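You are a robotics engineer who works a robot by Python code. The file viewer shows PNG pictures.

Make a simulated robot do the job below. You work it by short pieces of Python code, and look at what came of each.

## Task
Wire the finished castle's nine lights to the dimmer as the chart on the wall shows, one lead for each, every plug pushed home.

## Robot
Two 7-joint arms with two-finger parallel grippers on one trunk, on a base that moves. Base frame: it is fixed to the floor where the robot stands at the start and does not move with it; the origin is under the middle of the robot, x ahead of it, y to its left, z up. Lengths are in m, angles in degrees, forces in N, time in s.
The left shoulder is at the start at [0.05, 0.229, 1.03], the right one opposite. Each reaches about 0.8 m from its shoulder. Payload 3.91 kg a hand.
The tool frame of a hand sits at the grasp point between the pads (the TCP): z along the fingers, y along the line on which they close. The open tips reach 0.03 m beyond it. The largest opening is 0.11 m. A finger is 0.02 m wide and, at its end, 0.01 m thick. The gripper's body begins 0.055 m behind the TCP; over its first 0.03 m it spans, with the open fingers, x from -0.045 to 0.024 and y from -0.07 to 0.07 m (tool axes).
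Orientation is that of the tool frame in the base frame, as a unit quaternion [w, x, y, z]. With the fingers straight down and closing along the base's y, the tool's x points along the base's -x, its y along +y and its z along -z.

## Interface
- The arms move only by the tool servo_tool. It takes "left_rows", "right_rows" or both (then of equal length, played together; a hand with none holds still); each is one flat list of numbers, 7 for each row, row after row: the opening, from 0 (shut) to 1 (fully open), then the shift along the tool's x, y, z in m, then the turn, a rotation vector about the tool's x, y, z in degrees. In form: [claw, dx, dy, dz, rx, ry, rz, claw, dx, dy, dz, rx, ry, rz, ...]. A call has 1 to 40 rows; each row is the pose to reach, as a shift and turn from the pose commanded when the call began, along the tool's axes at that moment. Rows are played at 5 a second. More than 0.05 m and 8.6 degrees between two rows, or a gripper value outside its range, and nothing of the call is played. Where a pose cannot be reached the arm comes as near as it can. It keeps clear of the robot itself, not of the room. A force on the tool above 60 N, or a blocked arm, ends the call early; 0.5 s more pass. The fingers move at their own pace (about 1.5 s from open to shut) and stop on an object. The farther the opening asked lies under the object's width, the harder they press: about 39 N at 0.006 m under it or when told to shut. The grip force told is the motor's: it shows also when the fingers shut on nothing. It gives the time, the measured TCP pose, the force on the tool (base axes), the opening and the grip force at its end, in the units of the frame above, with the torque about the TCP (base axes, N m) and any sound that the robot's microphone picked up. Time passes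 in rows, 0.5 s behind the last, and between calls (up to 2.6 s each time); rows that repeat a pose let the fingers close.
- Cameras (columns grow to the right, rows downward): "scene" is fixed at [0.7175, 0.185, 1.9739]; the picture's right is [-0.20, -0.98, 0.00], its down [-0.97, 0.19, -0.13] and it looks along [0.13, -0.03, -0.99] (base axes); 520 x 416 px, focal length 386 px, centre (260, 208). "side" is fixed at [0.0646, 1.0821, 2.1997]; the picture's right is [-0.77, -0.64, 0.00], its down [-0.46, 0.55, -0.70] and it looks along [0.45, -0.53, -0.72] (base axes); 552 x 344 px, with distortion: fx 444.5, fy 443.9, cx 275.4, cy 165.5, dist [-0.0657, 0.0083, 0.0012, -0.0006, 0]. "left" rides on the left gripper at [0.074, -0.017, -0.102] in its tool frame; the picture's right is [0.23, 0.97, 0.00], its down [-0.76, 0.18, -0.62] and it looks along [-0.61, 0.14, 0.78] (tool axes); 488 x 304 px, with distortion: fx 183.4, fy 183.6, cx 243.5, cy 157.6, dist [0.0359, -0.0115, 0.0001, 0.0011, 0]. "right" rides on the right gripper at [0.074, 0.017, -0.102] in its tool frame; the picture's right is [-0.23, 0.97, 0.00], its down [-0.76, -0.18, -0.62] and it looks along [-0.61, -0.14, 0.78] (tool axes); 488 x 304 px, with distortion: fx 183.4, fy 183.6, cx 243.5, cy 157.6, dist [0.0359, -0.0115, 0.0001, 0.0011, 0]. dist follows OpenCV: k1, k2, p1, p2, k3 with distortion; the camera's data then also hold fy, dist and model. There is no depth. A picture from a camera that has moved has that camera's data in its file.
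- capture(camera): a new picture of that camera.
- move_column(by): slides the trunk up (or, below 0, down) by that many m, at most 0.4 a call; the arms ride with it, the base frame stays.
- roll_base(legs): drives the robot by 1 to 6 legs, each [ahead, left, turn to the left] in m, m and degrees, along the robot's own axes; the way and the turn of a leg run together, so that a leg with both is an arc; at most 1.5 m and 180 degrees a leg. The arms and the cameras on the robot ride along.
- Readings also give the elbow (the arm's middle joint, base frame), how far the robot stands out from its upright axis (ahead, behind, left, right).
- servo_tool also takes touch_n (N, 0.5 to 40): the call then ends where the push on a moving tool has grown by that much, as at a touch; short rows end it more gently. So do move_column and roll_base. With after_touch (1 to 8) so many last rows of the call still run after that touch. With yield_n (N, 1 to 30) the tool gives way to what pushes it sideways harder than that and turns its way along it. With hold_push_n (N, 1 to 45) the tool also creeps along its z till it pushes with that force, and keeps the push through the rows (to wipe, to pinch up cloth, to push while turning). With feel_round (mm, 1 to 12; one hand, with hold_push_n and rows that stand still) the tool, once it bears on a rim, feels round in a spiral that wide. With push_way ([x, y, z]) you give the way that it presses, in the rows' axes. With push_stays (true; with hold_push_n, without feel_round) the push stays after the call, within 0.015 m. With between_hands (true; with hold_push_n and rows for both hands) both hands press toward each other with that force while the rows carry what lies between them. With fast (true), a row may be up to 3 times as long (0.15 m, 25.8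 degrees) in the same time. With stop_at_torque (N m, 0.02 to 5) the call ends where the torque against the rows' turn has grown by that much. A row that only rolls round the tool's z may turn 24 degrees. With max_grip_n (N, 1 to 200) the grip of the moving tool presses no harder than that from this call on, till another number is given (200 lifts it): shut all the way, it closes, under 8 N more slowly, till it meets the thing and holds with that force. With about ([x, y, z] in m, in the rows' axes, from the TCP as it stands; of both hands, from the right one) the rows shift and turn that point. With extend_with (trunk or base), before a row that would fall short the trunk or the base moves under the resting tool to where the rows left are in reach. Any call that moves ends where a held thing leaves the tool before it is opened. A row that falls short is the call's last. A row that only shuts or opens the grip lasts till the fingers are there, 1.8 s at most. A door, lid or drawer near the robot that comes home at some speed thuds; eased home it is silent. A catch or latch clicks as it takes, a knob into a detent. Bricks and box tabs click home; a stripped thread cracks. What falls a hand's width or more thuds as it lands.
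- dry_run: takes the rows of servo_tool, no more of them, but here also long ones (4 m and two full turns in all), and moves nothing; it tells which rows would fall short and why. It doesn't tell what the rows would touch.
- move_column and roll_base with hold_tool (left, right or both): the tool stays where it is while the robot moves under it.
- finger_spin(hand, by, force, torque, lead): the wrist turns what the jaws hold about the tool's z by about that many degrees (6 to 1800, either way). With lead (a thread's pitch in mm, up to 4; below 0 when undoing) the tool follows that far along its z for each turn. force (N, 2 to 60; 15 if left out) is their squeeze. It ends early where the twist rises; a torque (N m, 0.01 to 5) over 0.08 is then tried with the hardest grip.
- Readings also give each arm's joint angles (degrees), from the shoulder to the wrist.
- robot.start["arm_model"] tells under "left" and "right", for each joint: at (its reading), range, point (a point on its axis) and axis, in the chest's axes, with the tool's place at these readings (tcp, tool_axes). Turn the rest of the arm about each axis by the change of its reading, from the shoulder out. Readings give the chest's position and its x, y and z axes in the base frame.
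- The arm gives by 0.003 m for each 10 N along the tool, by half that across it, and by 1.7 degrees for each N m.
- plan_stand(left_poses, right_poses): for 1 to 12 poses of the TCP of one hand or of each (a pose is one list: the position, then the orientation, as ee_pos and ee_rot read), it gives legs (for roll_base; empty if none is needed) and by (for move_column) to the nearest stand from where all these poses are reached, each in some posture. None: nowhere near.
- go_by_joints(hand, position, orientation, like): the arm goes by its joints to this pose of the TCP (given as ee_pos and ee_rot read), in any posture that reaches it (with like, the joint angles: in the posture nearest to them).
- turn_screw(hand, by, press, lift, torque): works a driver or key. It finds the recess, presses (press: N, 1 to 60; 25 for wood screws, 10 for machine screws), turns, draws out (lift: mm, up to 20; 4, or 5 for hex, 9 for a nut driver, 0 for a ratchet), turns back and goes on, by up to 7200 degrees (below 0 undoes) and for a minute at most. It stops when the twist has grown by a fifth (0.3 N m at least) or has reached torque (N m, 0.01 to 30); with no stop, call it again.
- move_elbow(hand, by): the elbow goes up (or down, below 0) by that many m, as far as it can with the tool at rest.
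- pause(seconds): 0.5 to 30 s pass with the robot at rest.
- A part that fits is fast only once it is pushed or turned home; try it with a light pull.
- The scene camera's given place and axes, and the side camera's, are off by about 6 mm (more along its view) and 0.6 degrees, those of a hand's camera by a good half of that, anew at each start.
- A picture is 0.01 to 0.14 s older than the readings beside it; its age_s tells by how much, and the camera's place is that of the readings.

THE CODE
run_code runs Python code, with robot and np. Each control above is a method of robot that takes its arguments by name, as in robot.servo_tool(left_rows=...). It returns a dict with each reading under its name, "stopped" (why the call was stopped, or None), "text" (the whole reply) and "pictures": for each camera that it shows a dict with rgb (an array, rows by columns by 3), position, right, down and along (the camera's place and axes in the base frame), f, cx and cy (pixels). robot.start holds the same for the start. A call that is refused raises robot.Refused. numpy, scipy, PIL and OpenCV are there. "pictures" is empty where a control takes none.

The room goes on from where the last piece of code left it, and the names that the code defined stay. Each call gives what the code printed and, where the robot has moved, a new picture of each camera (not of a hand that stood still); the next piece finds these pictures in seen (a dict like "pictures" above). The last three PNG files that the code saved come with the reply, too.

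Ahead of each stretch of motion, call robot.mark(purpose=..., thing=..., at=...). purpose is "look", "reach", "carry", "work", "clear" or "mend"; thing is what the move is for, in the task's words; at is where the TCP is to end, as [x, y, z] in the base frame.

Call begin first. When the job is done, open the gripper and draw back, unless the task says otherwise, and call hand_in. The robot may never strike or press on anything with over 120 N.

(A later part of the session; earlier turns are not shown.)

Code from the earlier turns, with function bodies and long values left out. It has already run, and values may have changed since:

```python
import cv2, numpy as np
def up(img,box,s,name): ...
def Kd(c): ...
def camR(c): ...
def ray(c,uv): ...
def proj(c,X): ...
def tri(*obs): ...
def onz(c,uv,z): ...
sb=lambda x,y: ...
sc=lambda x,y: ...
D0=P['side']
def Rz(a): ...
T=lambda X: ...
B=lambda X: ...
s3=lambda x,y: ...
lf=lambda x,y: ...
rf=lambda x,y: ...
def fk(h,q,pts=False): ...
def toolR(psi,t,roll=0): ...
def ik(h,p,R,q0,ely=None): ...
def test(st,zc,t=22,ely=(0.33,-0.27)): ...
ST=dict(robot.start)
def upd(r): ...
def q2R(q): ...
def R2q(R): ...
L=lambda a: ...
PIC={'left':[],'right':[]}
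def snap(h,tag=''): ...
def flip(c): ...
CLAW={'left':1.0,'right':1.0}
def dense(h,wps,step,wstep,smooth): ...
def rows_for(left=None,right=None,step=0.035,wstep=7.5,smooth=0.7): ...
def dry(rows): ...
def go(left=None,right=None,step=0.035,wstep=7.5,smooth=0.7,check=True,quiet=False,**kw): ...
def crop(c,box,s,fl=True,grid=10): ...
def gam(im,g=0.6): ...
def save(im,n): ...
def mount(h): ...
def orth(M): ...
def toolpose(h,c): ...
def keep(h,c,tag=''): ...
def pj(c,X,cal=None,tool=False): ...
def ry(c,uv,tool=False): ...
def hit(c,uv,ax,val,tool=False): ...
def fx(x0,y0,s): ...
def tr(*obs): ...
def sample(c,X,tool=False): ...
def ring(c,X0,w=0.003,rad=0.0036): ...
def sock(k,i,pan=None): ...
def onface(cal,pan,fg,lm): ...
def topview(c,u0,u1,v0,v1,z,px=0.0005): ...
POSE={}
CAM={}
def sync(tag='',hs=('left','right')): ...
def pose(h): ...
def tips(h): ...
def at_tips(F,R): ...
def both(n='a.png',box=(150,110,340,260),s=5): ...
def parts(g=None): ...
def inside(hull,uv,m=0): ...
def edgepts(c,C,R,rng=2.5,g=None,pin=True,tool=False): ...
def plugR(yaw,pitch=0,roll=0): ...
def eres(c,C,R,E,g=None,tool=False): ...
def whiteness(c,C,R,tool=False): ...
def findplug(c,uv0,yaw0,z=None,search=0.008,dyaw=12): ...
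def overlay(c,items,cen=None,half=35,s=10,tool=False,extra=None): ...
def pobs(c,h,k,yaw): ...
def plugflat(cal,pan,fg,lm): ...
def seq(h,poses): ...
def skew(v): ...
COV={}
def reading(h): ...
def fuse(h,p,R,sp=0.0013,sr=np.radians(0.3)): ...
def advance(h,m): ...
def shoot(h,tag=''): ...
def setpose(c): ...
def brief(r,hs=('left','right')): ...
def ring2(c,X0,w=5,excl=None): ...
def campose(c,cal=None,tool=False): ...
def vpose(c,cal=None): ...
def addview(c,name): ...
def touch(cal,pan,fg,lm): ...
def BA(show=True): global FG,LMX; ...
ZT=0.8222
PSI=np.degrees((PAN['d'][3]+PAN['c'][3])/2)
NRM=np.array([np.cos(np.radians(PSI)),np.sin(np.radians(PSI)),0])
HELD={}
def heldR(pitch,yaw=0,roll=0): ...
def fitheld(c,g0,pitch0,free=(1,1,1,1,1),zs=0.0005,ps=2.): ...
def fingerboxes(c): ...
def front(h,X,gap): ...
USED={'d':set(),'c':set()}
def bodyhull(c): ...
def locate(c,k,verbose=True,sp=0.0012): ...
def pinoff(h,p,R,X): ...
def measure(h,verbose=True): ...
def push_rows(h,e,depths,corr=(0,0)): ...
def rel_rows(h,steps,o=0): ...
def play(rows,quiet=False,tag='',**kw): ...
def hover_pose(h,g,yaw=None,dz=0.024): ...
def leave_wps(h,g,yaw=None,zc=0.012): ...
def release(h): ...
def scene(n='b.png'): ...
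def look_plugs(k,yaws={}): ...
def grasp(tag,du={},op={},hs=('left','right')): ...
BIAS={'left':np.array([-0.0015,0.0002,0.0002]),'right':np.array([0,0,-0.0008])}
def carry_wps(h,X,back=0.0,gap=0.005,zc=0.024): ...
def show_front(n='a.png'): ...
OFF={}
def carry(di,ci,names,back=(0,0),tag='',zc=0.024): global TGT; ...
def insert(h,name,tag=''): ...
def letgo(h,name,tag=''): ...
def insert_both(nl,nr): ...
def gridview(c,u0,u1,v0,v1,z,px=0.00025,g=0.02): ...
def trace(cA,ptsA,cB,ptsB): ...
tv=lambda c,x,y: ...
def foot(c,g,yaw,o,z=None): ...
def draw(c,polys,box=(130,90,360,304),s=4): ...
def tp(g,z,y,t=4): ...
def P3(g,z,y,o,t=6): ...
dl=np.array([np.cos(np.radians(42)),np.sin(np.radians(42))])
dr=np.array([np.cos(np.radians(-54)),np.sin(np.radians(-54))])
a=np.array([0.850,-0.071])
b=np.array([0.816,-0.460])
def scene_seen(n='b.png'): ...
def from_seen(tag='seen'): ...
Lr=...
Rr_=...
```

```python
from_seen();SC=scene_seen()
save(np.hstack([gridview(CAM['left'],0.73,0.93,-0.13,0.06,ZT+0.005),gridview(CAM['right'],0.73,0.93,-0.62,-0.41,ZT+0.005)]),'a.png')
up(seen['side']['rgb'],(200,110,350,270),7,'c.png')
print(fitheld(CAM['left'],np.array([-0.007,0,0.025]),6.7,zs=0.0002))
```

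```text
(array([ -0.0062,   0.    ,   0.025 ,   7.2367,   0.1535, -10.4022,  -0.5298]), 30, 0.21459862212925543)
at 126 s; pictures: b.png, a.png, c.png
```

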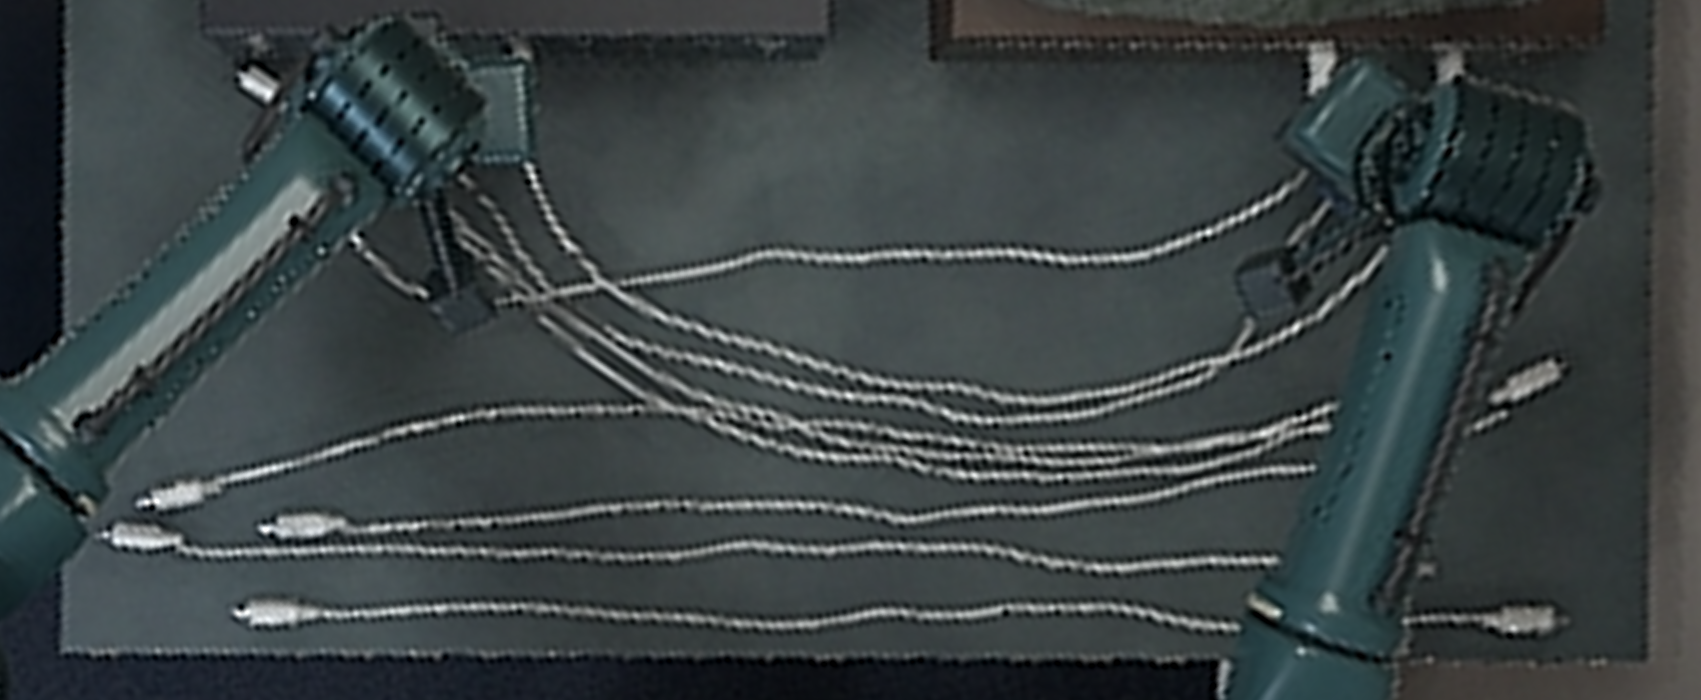

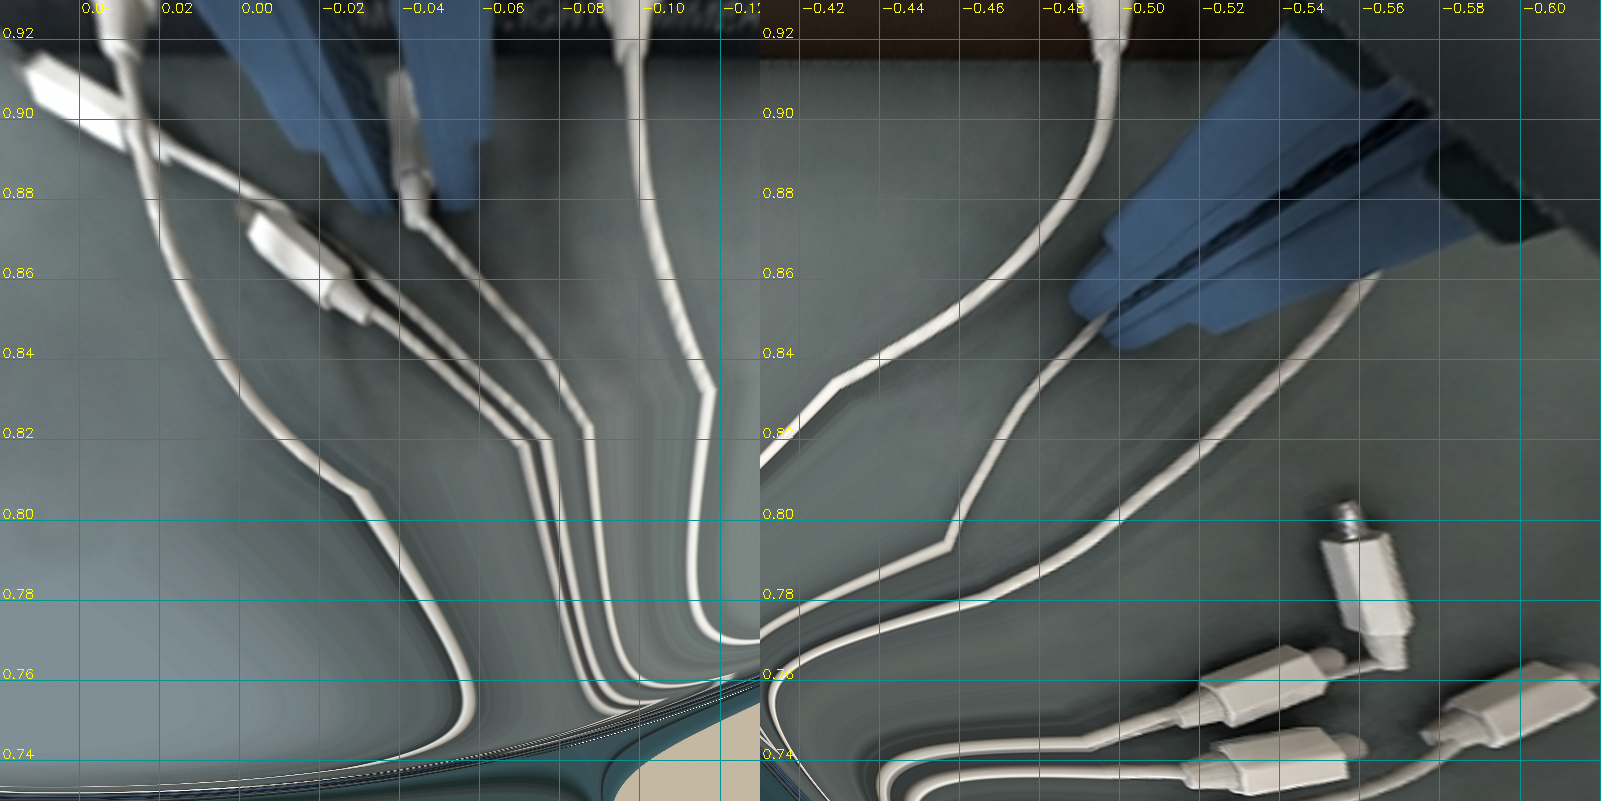

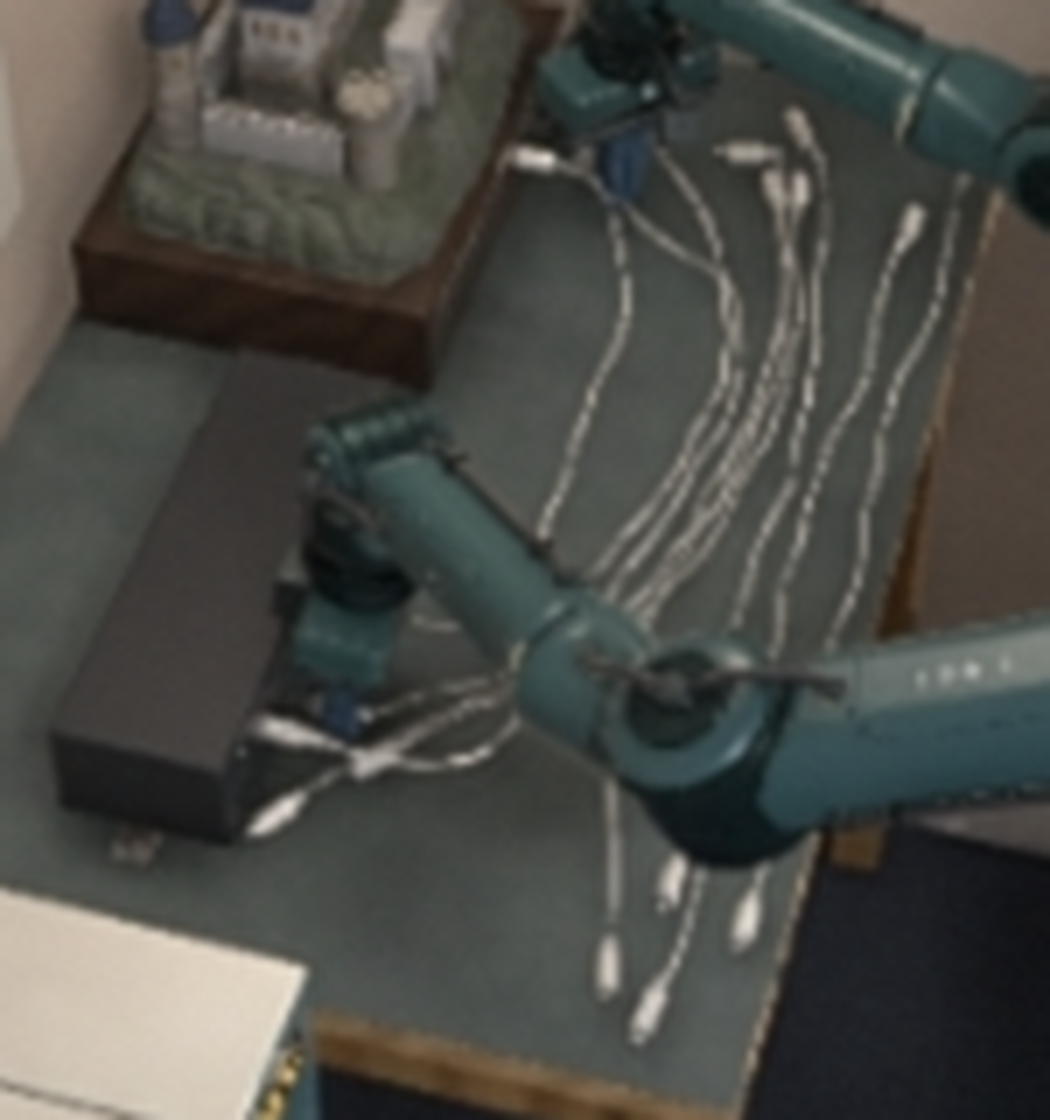

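```python
import re
def play(rows,quiet=False,tag='',cams=('left','right'),**kw):
    r=upd(robot.servo_tool(**{h+'_rows':L(np.array(M).ravel()) for h,M in rows.items()},**kw))
    Fm=max(np.linalg.norm(ST[k+'_ft_force']) for k in['left','right'])
    for h in rows:
        M=np.array(rows[h]);m=M[-1]
        if r['stopped']:
            k=re.search(r'row (\d+)',str(r['stopped']));k=int(k.group(1))-1 if k else len(M)-1;k=min(k,len(M)-1);m=M[k]
            prev=M[max(k-2,0)] if k>=2 else np.zeros(7);dirn=POSE[h][1]@(m[1:4]-prev[1:4]);dirn/=max(np.linalg.norm(dirn),1e-9)
        advance(h,m);CLAW[h]=float(m[0])
        if any(k in kw for k in('hold_push_n','yield_n','feel_round')):COV[h][:3,:3]+=np.eye(3)*0.004**2
        elif r['stopped']:COV[h][:3,:3]+=np.outer(dirn,dirn)*0.004**2+np.eye(3)*0.0007**2
        F=T(ST[h+'_ft_force']);comp=-F*[0.0004,0.0002,0.0002] if np.linalg.norm(F)>2.5 else 0*F
        ex=0.0003*Fm if Fm>2.5 else 0;sr=np.radians(0.3+(0.1*Fm if Fm>2.5 else 0))
        pr_,Rr_=reading(h);fuse(h,pr_+comp,Rr_,0.0012+ex,sr)
    for h in cams:
        c=shoot(h,tag);setpose(c);F=T(ST[h+'_ft_force'])
        if np.linalg.norm(F)>2.5:c['p']=c['p']+F*[0.0004,0.0002,0.0002]
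    if not quiet:brief(r,list(rows))
    return r
def brief(r,hs=('left','right')):
    s='t=%s stopped=%s'%(r.get('clock'),r.get('stopped'))
    for h in hs:
        s+='\n %s tips=%s rd-est=%s F=%s open=%s grip=%s elbow=%s q=%s'%(h,tips(h),np.round((reading(h)[0]-POSE[h][0])*1000,1),np.round(T(r[h+'_ft_force']),1),r[h+'_opening'],r[h+'_finger_force'],np.round(T(r[h+'_elbow']),2),np.round(r[h+'_joint angles']).astype(int))
    known=['stopped','text','clock','pictures','trunk travel left (down, up)','robot x, y, heading','stands out','chest position','chest axes']
    ex={k:v for k,v in r.items() if k not in known and 'joints allow' not in k and not k.startswith('stopped in') and not any(k==h+'_'+z for h in ['left','right'] for z in ['ee_pos','ee_rot','ft_force','torque','opening','finger_force','joint angles','elbow'])}
    if ex:s+='\n '+str(ex)
    print(s)
HELD['left']=(np.array([-0.0062,0,0.025]),6.8);TGT={'left':('d',0),'right':('c',2)}
pf,Rf=front('left',sock('d',0),0.005);pf=pf+BIAS['left'];p0,R0=POSE['left']
wl=[(p0+[-0.010,0,0.012],R0,0,0.015),(np.array([0.868,-0.04,pf[2]+0.026]),Rf,0,0.025),(np.array([0.868,pf[1]-0.004,pf[2]+0.026]),Rf),(pf-NRM*0.008+[0,0,0.003],Rf,0,0.018),(pf,Rf,0,0.008)]
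wr=[tp((0.850,-0.498),0.825,-43,5),tp((0.832,-0.485),0.826,-40,5),tp((0.814,-0.478),0.8235,-33,5)]
robot.mark(purpose="carry",thing="plug of the third lead to dimmer 1",at=L(B(pf)))
r=go(left=wl,right=wr,check=False,tag='front3',cams=(),max_grip_n=200)
```

```text
t=129.1 stopped=None
 left tips=[0.889  0.0357 0.8544] rd-est=[ 0.2  1.  -1.7] F=[ 0.6 -0.5 -0.7] open=0.0104 grip=34.0 elbow=[0.63 0.22 1.13] q=[ 63  24 -79  66  63 -75  42]
 right tips=[ 0.814  -0.4779  0.8235] rd-est=[-0.1  0.6  0.2] F=[0.6 0.3 0.8] open=0.0008 grip=38.8 elbow=[ 0.51 -0.39  0.99] q=[ 24   8  12  78   1 -99  19]
at 130 s; pictures: scene, right, left, side
```

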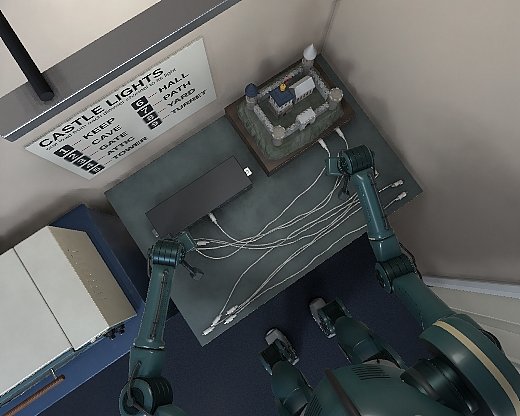

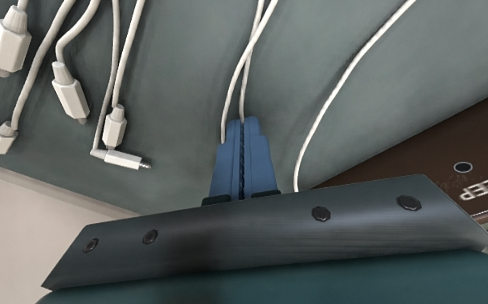

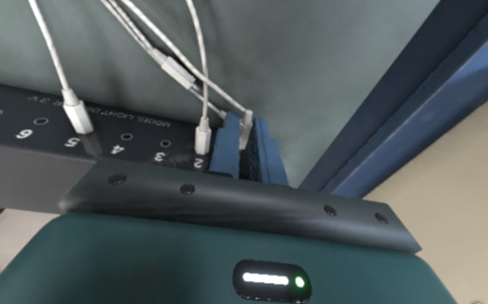

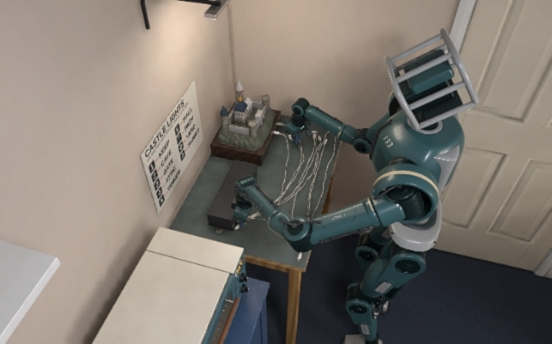

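```python
from_seen();SC=scene_seen()
c=CAM['left'];print(fitheld(c,*HELD['left'],zs=0.0002));e=measure('left');OFF['left']=e
DS=D0|{'rgb':seen['side']['rgb']}
save(np.hstack([gridview(SC,0.76,0.93,-0.58,-0.42,ZT+0.005),gridview(DS,0.76,0.93,-0.58,-0.42,ZT+0.005),gam(crop(c,(190,100,300,236),5))]),'a.png')
up(seen['side']['rgb'],(200,110,350,270),7,'c.png')
```

```text
(array([ -0.0078,  -0.0002,   0.025 ,   7.1149,   0.1056, -16.4126,  -0.0492]), 16, 0.30843081474512746)
left sockets [(3, 0.92), (4, 0.92), (6, 0.91)] res [-0.   0.2  0.  -0.   0.  -0.1] dp [0.8 0.3 0.5] dr [ 0.04 -0.01 -0.03] sd [0.4 0.2 0.4]
 pin-socket mm [-5.6  0.5  0.5]
Traceback (most recent call last):
  File "code50", line 5, in <module>
    save(np.hstack([gridview(SC,0.76,0.93,-0.58,-0.42,ZT+0.005),gridview(DS,0.76,0.93,-0.58,-0.42,ZT+0.005),gam(crop(c,(190,100,300,236),5))]),'a.png')
         ~~~~~~~~~^^^^^^^^^^^^^^^^^^^^^^^^^^^^^^^^^^^^^^^^^^^^^^^^^^^^^^^^^^^^^^^^^^^^^^^^^^^^^^^^^^^^^^^^^^^^^^^^^^^^^^^^^^^^^^^^^^^^^^^^^^^^
ValueError: all the input array dimensions except for the concatenation axis must match exactly, but along dimension 0, the array at index 0 has size 681 and the array at index 2 has size 680
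at 130 s; pictures: b.png
```

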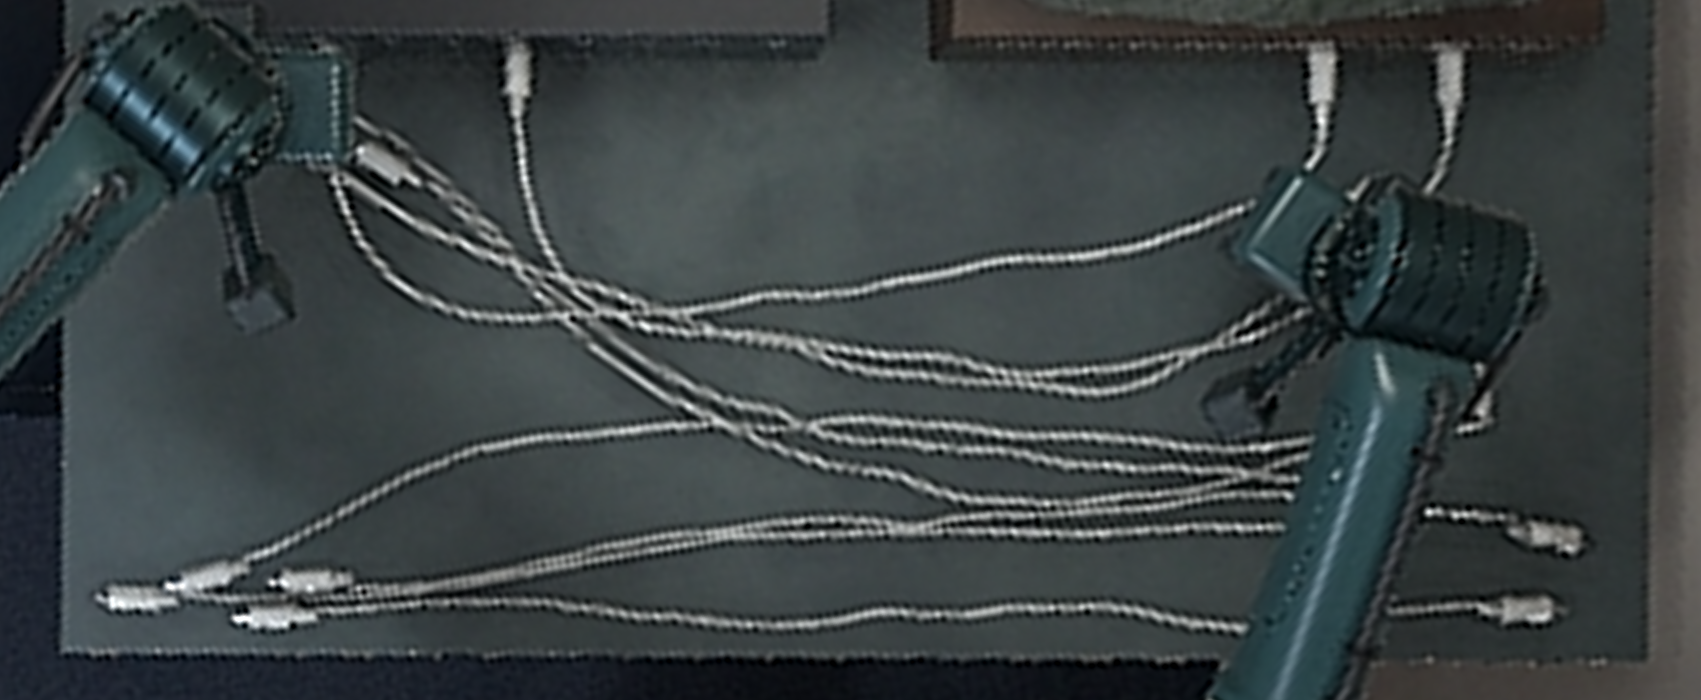

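```python
def hs(*ims):
    H=max(i.shape[0] for i in ims);return np.hstack([np.pad(i,((0,H-i.shape[0]),(0,0),(0,0))) for i in ims])
save(hs(gridview(SC,0.76,0.93,-0.58,-0.42,ZT+0.005),gridview(DS,0.76,0.93,-0.58,-0.42,ZT+0.005)),'a.png')
c0=[k for k in PIC['left'] if k['tag']=='regrip'][-1];c1=[k for k in PIC['left'] if k['tag']=='front2'][-1]
save(gam(hs(overlay(c,[(HELD['left'][0],heldR(6.8))],tool=True,half=25,s=12),overlay(c0,[(HELD['left'][0],heldR(6.8))],tool=True,half=25,s=12),overlay(c1,[(np.array([-0.0054,0,0.025]),heldR(6.8))],tool=True,half=25,s=12))),'b.png')
up(seen['side']['rgb'],(200,110,350,270),7,'c.png')
```

```text
at 130 s; pictures: a.png, b.png, c.png
```

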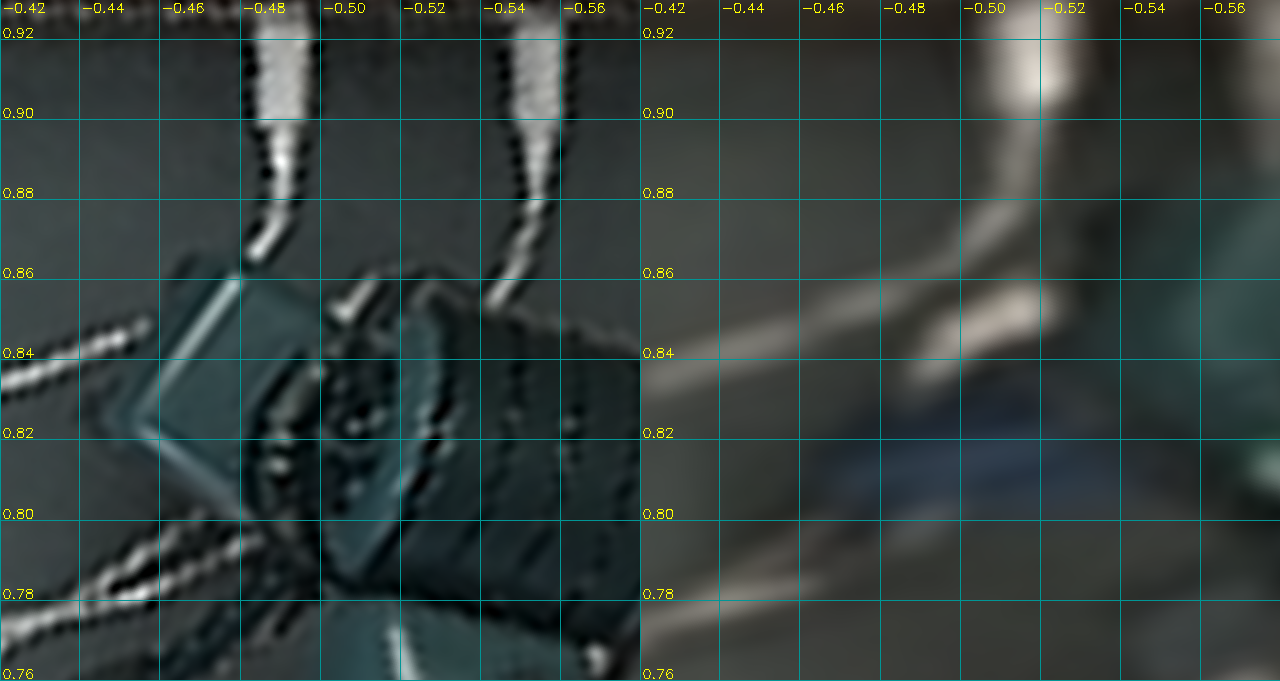

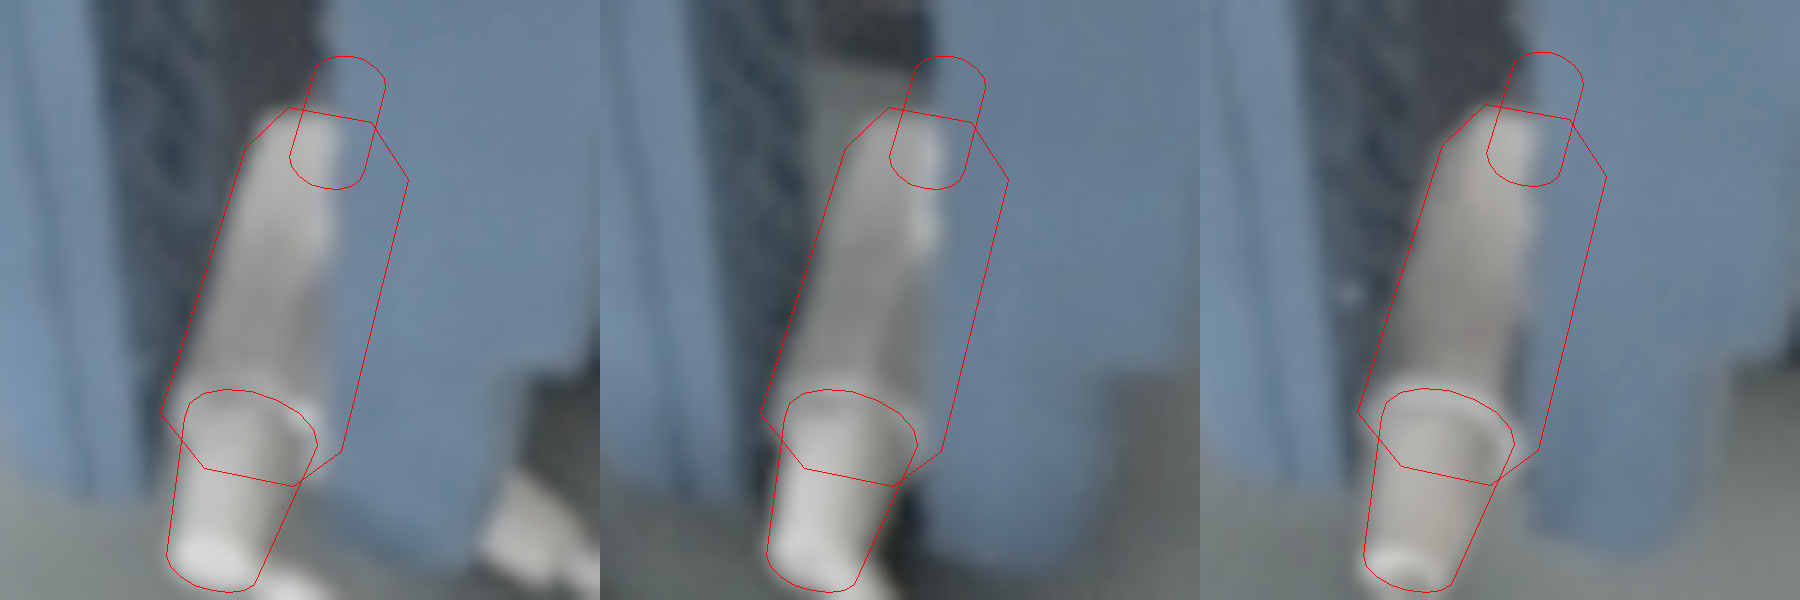

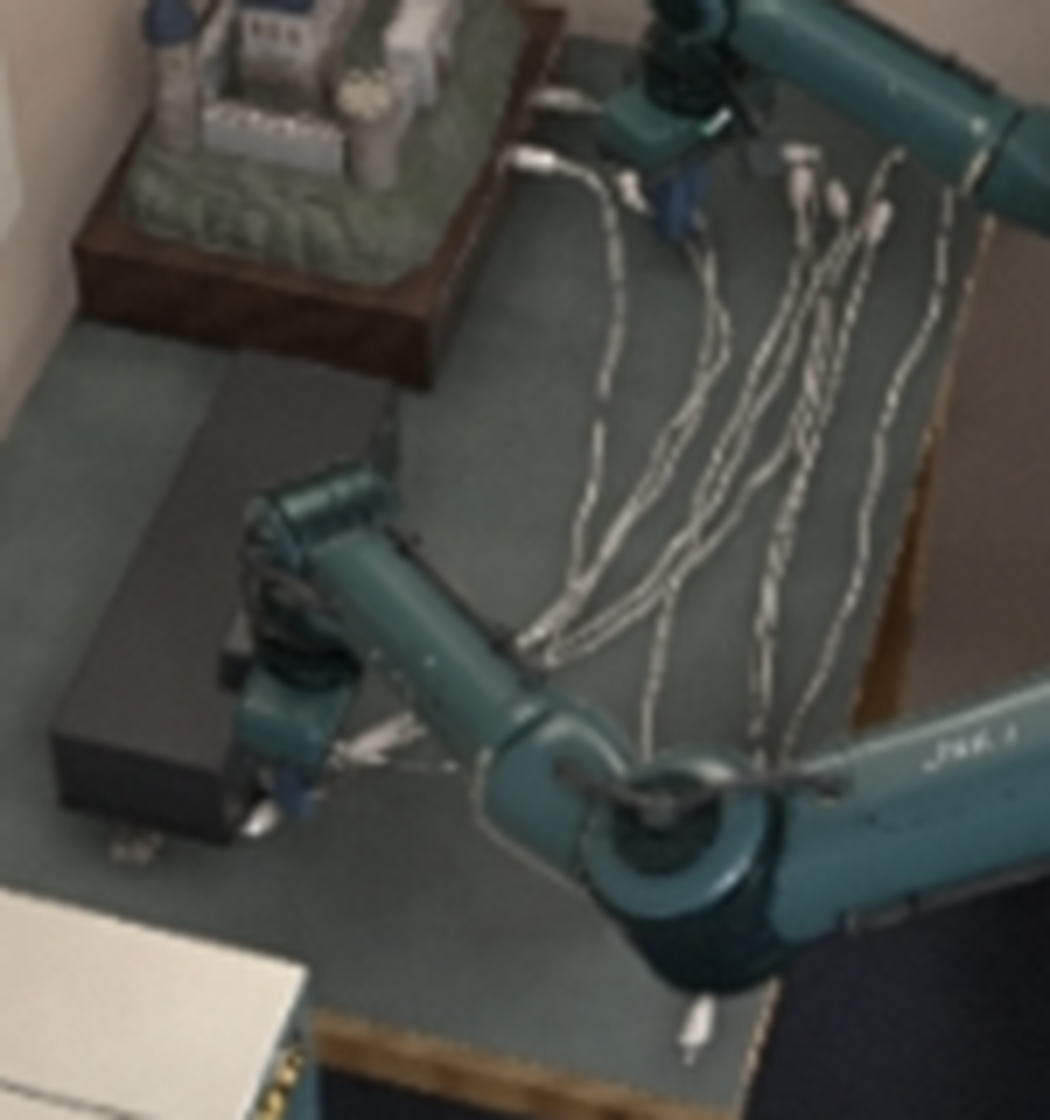

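```python
chest=T(ST['chest position']);q0=np.array(ST['left_joint angles'])
for g,psi,t in[((0.60,-0.04),0,0),((0.60,-0.04),20,0),((0.60,-0.04),40,0),((0.70,-0.04),0,0),((0.60,0.0),0,0)]:
    R=toolR(psi,t)
    for ely in(0.36,0.44):
        q,e,el=ik('left',at_tips([g[0],g[1],0.822],R)-chest,R,q0,ely);print(g,psi,np.round(q),round(e,4),el+chest)
```

```text
(0.6, -0.04) 0 [  65.   29. -109.  117.   55.  -74.   97.] 0.0 [0.6191 0.2455 1.1342]
(0.6, -0.04) 0 [ 47.  31. -90. 117.  47. -87.  87.] 0.0001 [0.5684 0.2576 1.0713]
(0.6, -0.04) 20 [  65.   29. -109.  117.   55.  -74.  117.] 0.0 [0.6189 0.2456 1.134 ]
(0.6, -0.04) 20 [ 47.  31. -90. 117.  47. -87. 107.] 0.0001 [0.5684 0.2576 1.0712]
(0.6, -0.04) 40 [ 29.  28. -70. 117.  37. -98. 115.] 0.0 [0.5086 0.2452 1.0157]
(0.6, -0.04) 40 [ 47.  31. -90. 117.  47. -87. 127.] 0.0001 [0.5683 0.2576 1.0711]
(0.7, -0.04) 0 [ 57.  27. -90.  99.  58. -80.  74.] 0.0 [0.6046 0.2386 1.1027]
(0.7, -0.04) 0 [ 57.  27. -90.  99.  58. -80.  75.] 0.0001 [0.6052 0.2387 1.1036]
(0.6, 0.0) 0 [  83.   28. -130.  120.   59.  -58.  104.] 0.0 [0.644  0.2455 1.2099]
(0.6, 0.0) 0 [ 47.  39. -90. 120.  47. -84.  84.] 0.0 [0.5523 0.2936 1.0862]
at 130 s; pictures: none, as the robot has not moved
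```

```python
e=OFF.pop('left');p,R=POSE['left'];Q=Rz(np.radians(PSI))
def ip(d,dz=0,dv=0): return p+Q@np.array([d-e[0],dv-e[1],0.0003-e[2]+dz])
Lr=[(ip(d),R,0) for d in[-0.0025,0,0.0025,0.0055,0.0085,0.0115,0.014,0.0155,0.0155,0.012,0.0095]]+[(ip(0.0095),R,0.0165),(ip(0.008,0.011,0.0005),R,0.0165),(ip(0.002,0.026,0.0005),R,0.0165)]
pa=Lr[-1][0];R0=toolR(0,0);pb=at_tips([0.603,-0.035,0.868],R0)
for s,o in zip([0.08,0.22,0.38,0.54,0.70,0.85,0.96],[0.02,0.035,0.05,0.065,0.08,0.09,0.09]):Lr.append((pa+(pb-pa)*s,toolR(PSI,6.8*(1-s)),o))
for u,z in[(0.603,0.85),(0.602,0.83),(0.603,0.8228),(0.613,0.8222),(0.63,0.8214),(0.652,0.8214),(0.675,0.8214),(0.695,0.8214),(0.706,0.8214),(0.702,0.835),(0.695,0.86)]:Lr.append((at_tips([u,-0.035,z],R0),R0,0.09))
Rr_=[P3((0.8145,-0.4785),0.8214,-36,0.010,6),P3((0.818,-0.481),0.8213,-40,0.024,7),P3((0.827,-0.488),0.8213,-43,0.026,7),P3((0.838,-0.497),0.8213,-46,0.026,7),P3((0.846,-0.5045),0.8212,-47,0.026,7),P3((0.8478,-0.5062),0.8212,-47,0.02,7),P3((0.8478,-0.5062),0.8212,-47,0,7)]
Rr_+=[Rr_[-1]]*(len(Lr)-len(Rr_))
Ml=seq('left',Lr);print(len(Lr),np.linalg.norm(np.diff(Ml[:,1:4],axis=0),axis=1).max())
robot.mark(purpose="mend",thing="plug into dimmer 1, then the loose leads back from the table's edge",at=L(B(Lr[-1][0])))
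r=play({'left':Ml,'right':seq('right',Rr_)},tag='sweep',cams=())
```

```text
32 0.047806407154132584
t=137.9 stopped=None
 left tips=[ 0.6951 -0.035   0.8598] rd-est=[ 0.4  0.1 -0.6] F=[-0.4  0.2  0. ] open=0.0899 grip=0.1 elbow=[0.6  0.25 1.11] q=[ 56  30 -84 106  58 -87  75]
 right tips=[ 0.8478 -0.5061  0.8213] rd-est=[-0.   0.6  0.7] F=[ 0.7 -0.1 -1. ] open=0.0104 grip=38.5 elbow=[ 0.54 -0.4   1.01] q=[ 32   9  15  66  -4 -93  29]
 {'heard': 'snap, thud, thud, thud, thud'}
at 138 s; pictures: scene, right, left, side
```

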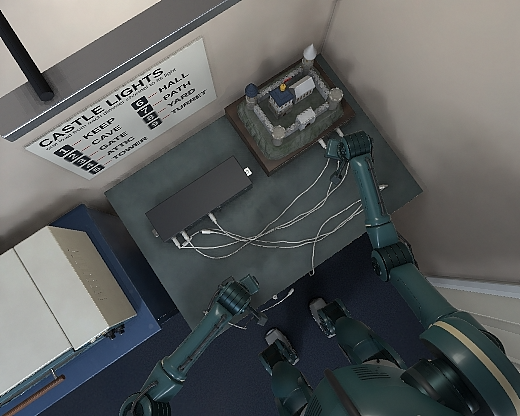

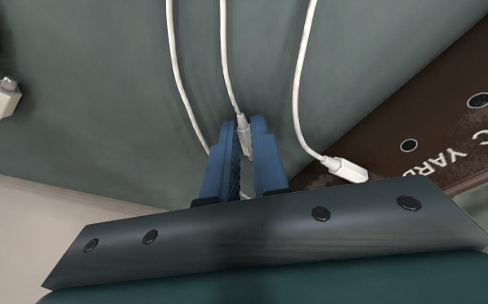

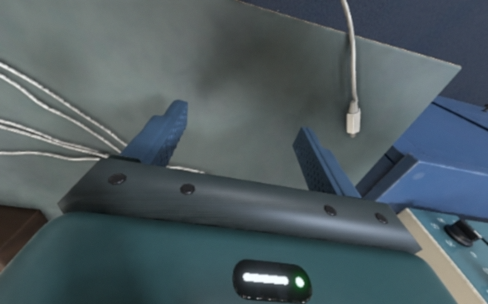

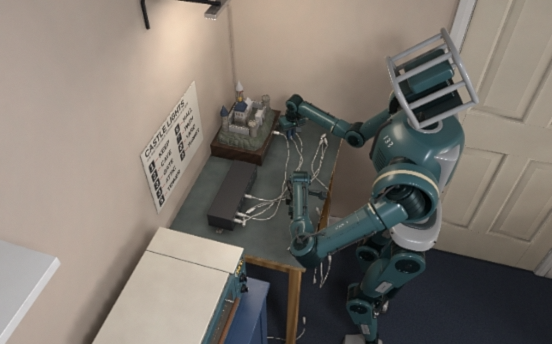

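```python
USED['d'].add(0);from_seen()
SC=dict(seen['scene']);SC['h']='scene';save(topview(SC,0.45,0.95,-0.68,0.17,ZT+0.004),'b.png')
up(seen['side']['rgb'],(200,110,400,344),5,'c.png')
save(np.vstack([crop(CAM[h],(0,60,488,304),3) for h in['left','right']]),'a.png')
print(fitheld(CAM['right'],np.array([-0.005,0,0.0253]),6.7,zs=0.0002))
```

```text
(array([-0.0078, -0.0001,  0.0253,  6.8683, -0.7118, -6.714 , -0.3624]), 31, 0.2460322059740233)
at 138 s; pictures: b.png, c.png, a.png
```

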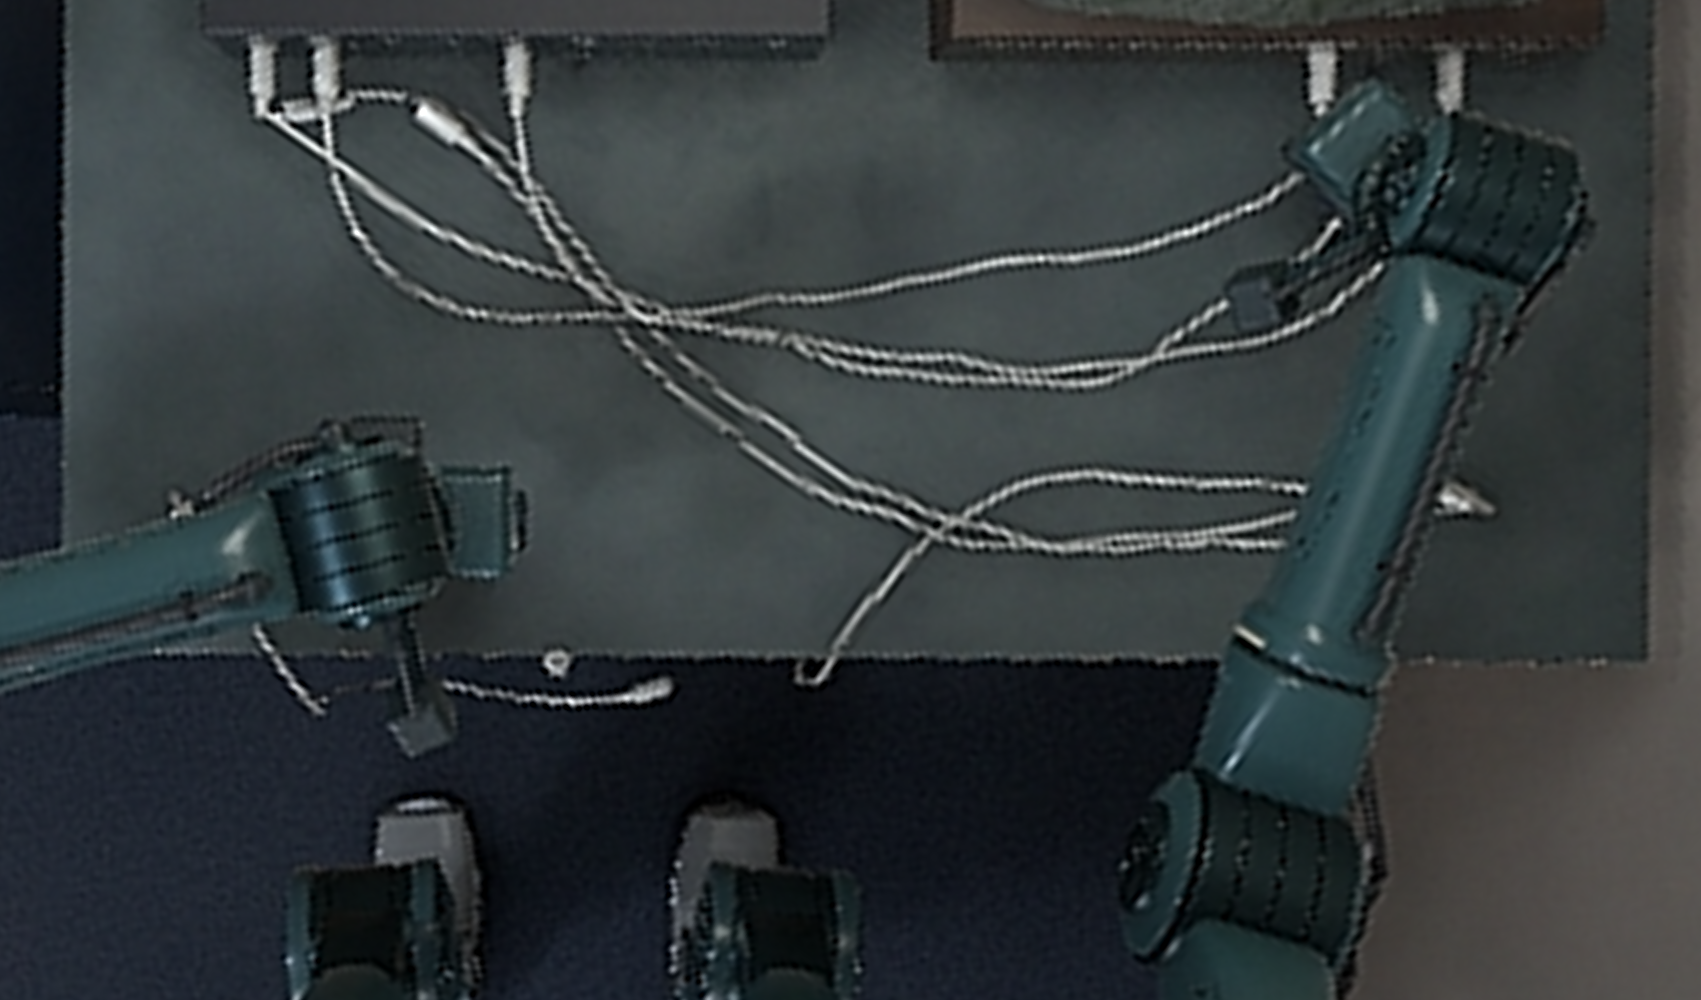

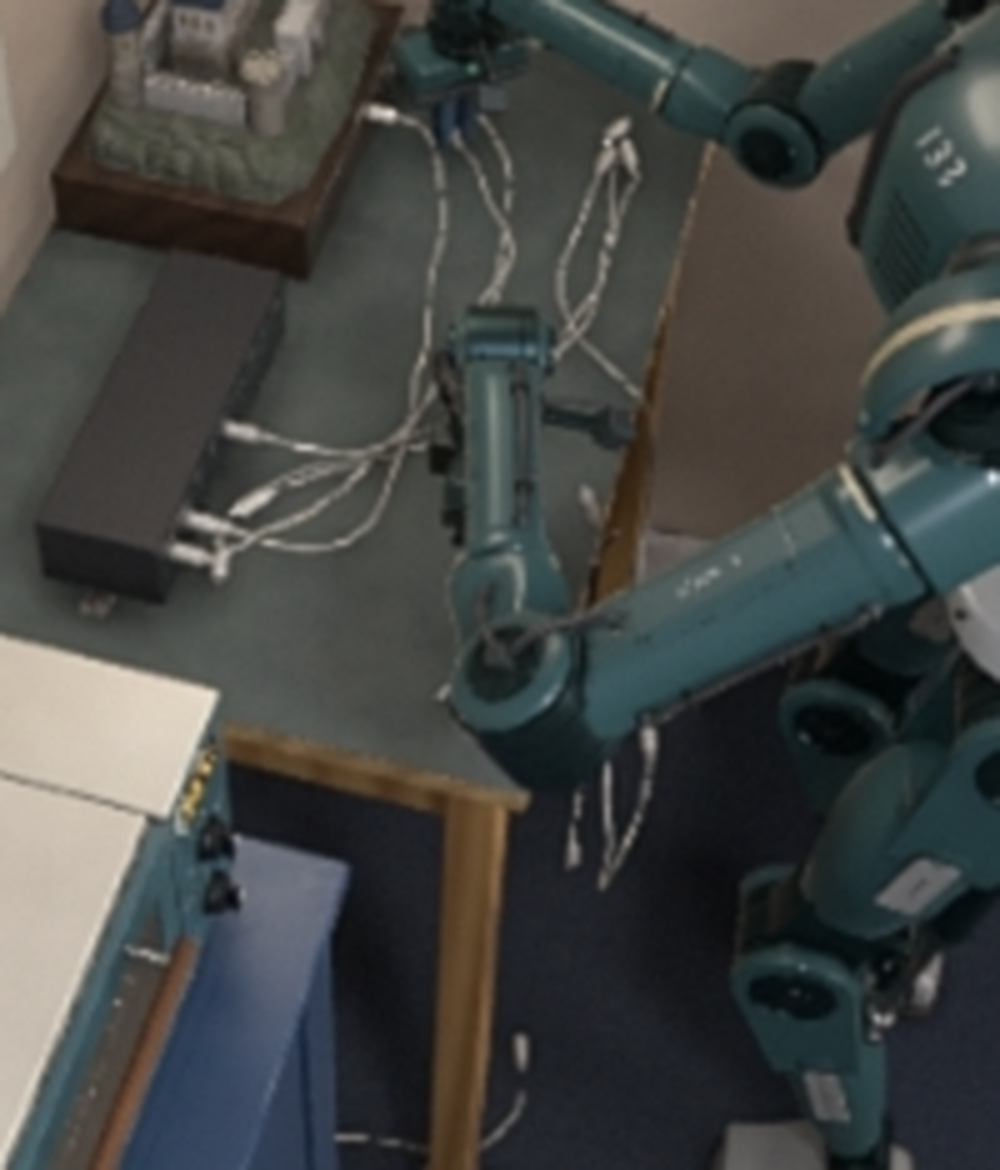

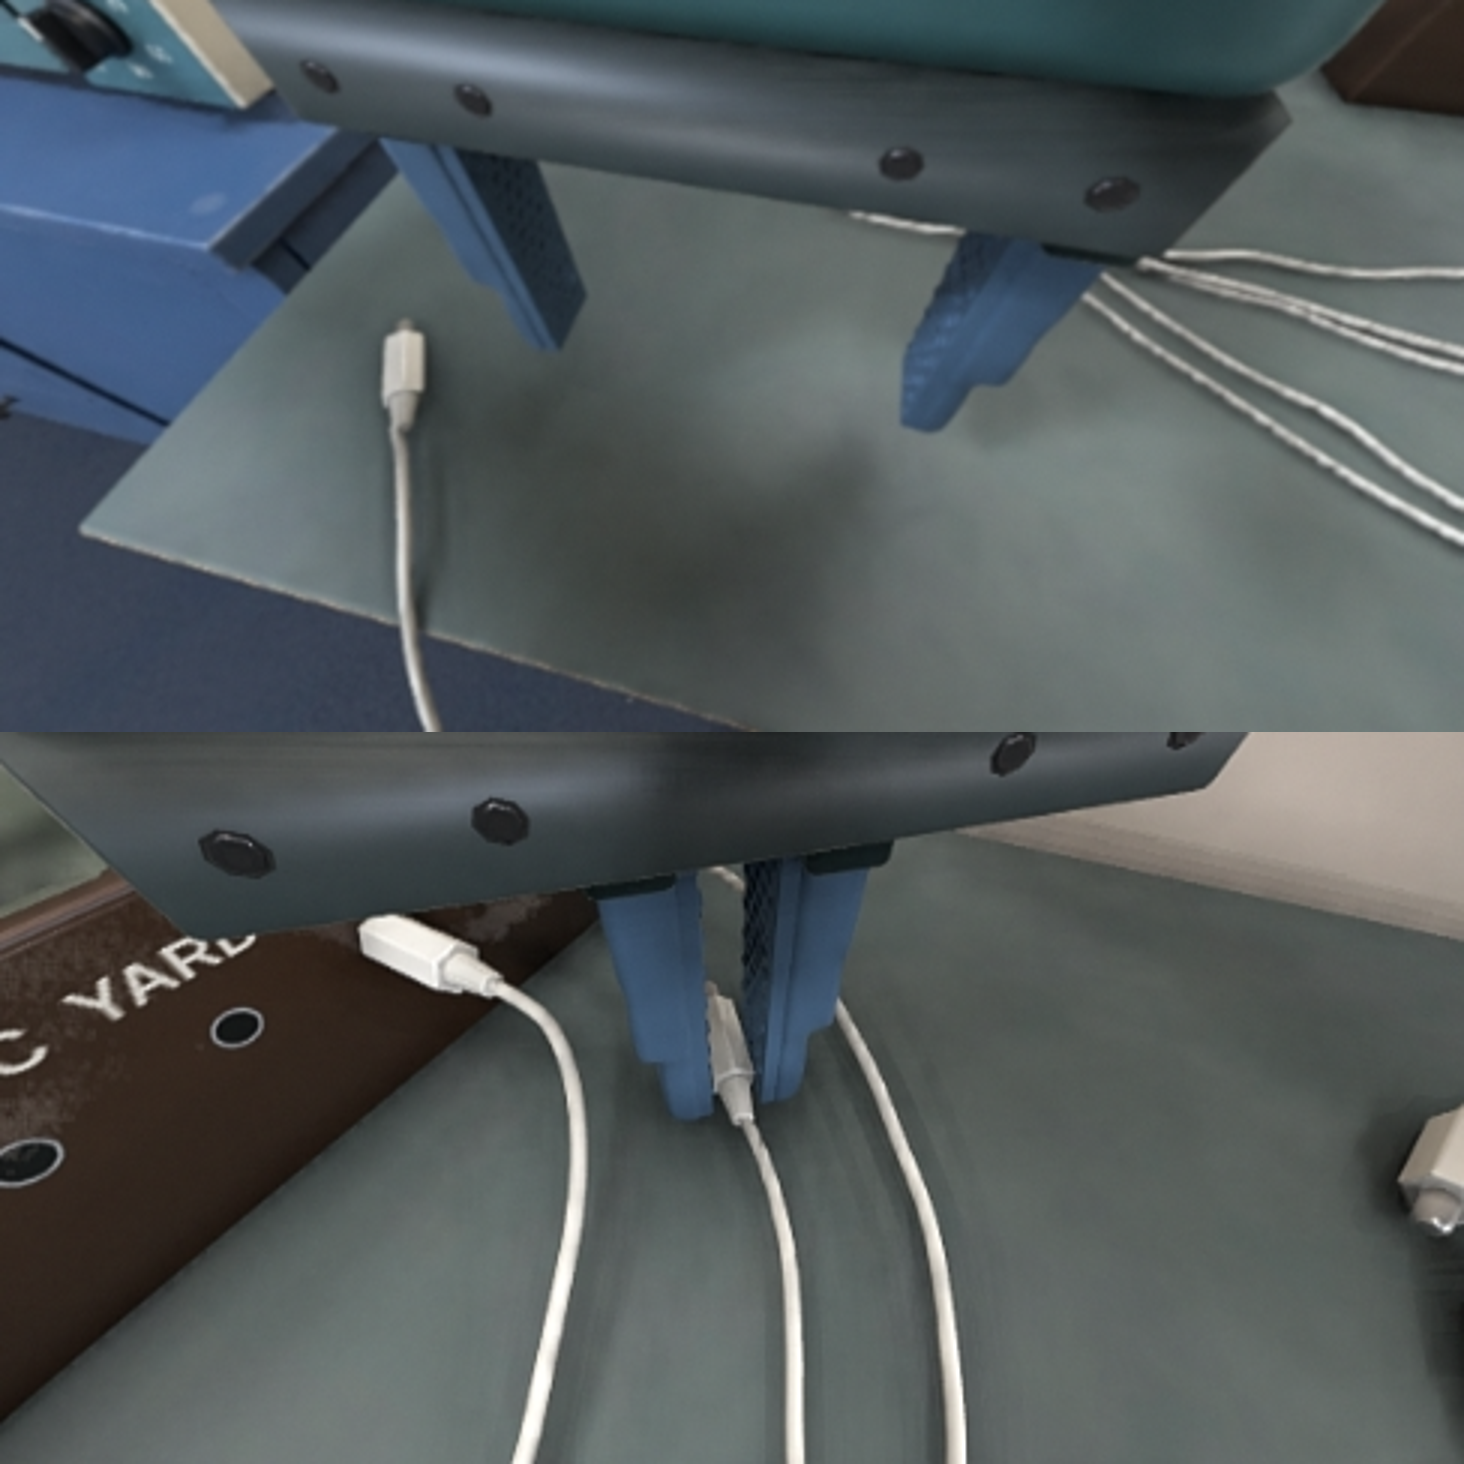

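```python
HELD['right']=(np.array([-0.0078,0,0.0253]),6.8);TGT['right']=('c',2)
pf,Rf=front('right',sock('c',2),0.005);pf=pf+BIAS['right'];p0,R0=POSE['right']
wr=[(p0+[-0.004,0.002,0.025],R0,0,0.02),(np.array([0.852,-0.495,pf[2]+0.028]),toolR(-30,6.8),0,0.025),(np.array([0.858,-0.40,pf[2]+0.024]),Rf),(pf-NRM*0.008+[0,0,0.002],Rf,0,0.018),(pf,Rf,0,0.008)]
Mr=rows_for(right=wr)['right']
pa=POSE['left'][0];g=(0.652,-0.270);Rg=toolR(-25,2);pb=at_tips([g[0],g[1],0.858],Rg)
Lr=[(pa+(pb-pa)*s,toolR(-25*s,2*s),0.075) for s in(0.1,0.28,0.48,0.68,0.86,0.97)]+[P3(g,z,-25,0.07,2) for z in(0.845,0.828,0.8212,0.8210)]+[P3(g,0.8210,-25,0,2)]
n=max(len(Mr),len(Lr)+4);Lr+=[Lr[-1]]*(n-len(Lr));Mr=np.vstack([Mr]+[Mr[-1]]*(n-len(Mr)))
robot.mark(purpose="mend",thing="lead four hanging over the edge; third lead's plug to KEEP",at=L(B(Lr[-1][0])))
r=play({'left':seq('left',Lr),'right':Mr},tag='catch',cams=())
```

```text
t=142.5 stopped=None
 left tips=[ 0.6523 -0.2702  0.8212] rd-est=[ 1.  -0.6  0.7] F=[ 0.6 -0.4  0.4] open=0.0 grip=20.4 elbow=[0.62 0.03 1.09] q=[ 55 -12 -94  72  55 -82  62]
 right tips=[ 0.8866 -0.3866  0.8541] rd-est=[-0.4 -0.2 -1.4] F=[-0.1  0.   0.1] open=0.0104 grip=38.5 elbow=[ 0.56 -0.38  1.02] q=[ 36   6  -1  67   6 -97  -1]
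 {'left_mean force': [0.02, -0.23, -0.02], 'right_mean force': [0.39, -0.04, 0.03], 'heard': 'thud, thud, thud'}
at 143 s; pictures: scene, right, left, side
```

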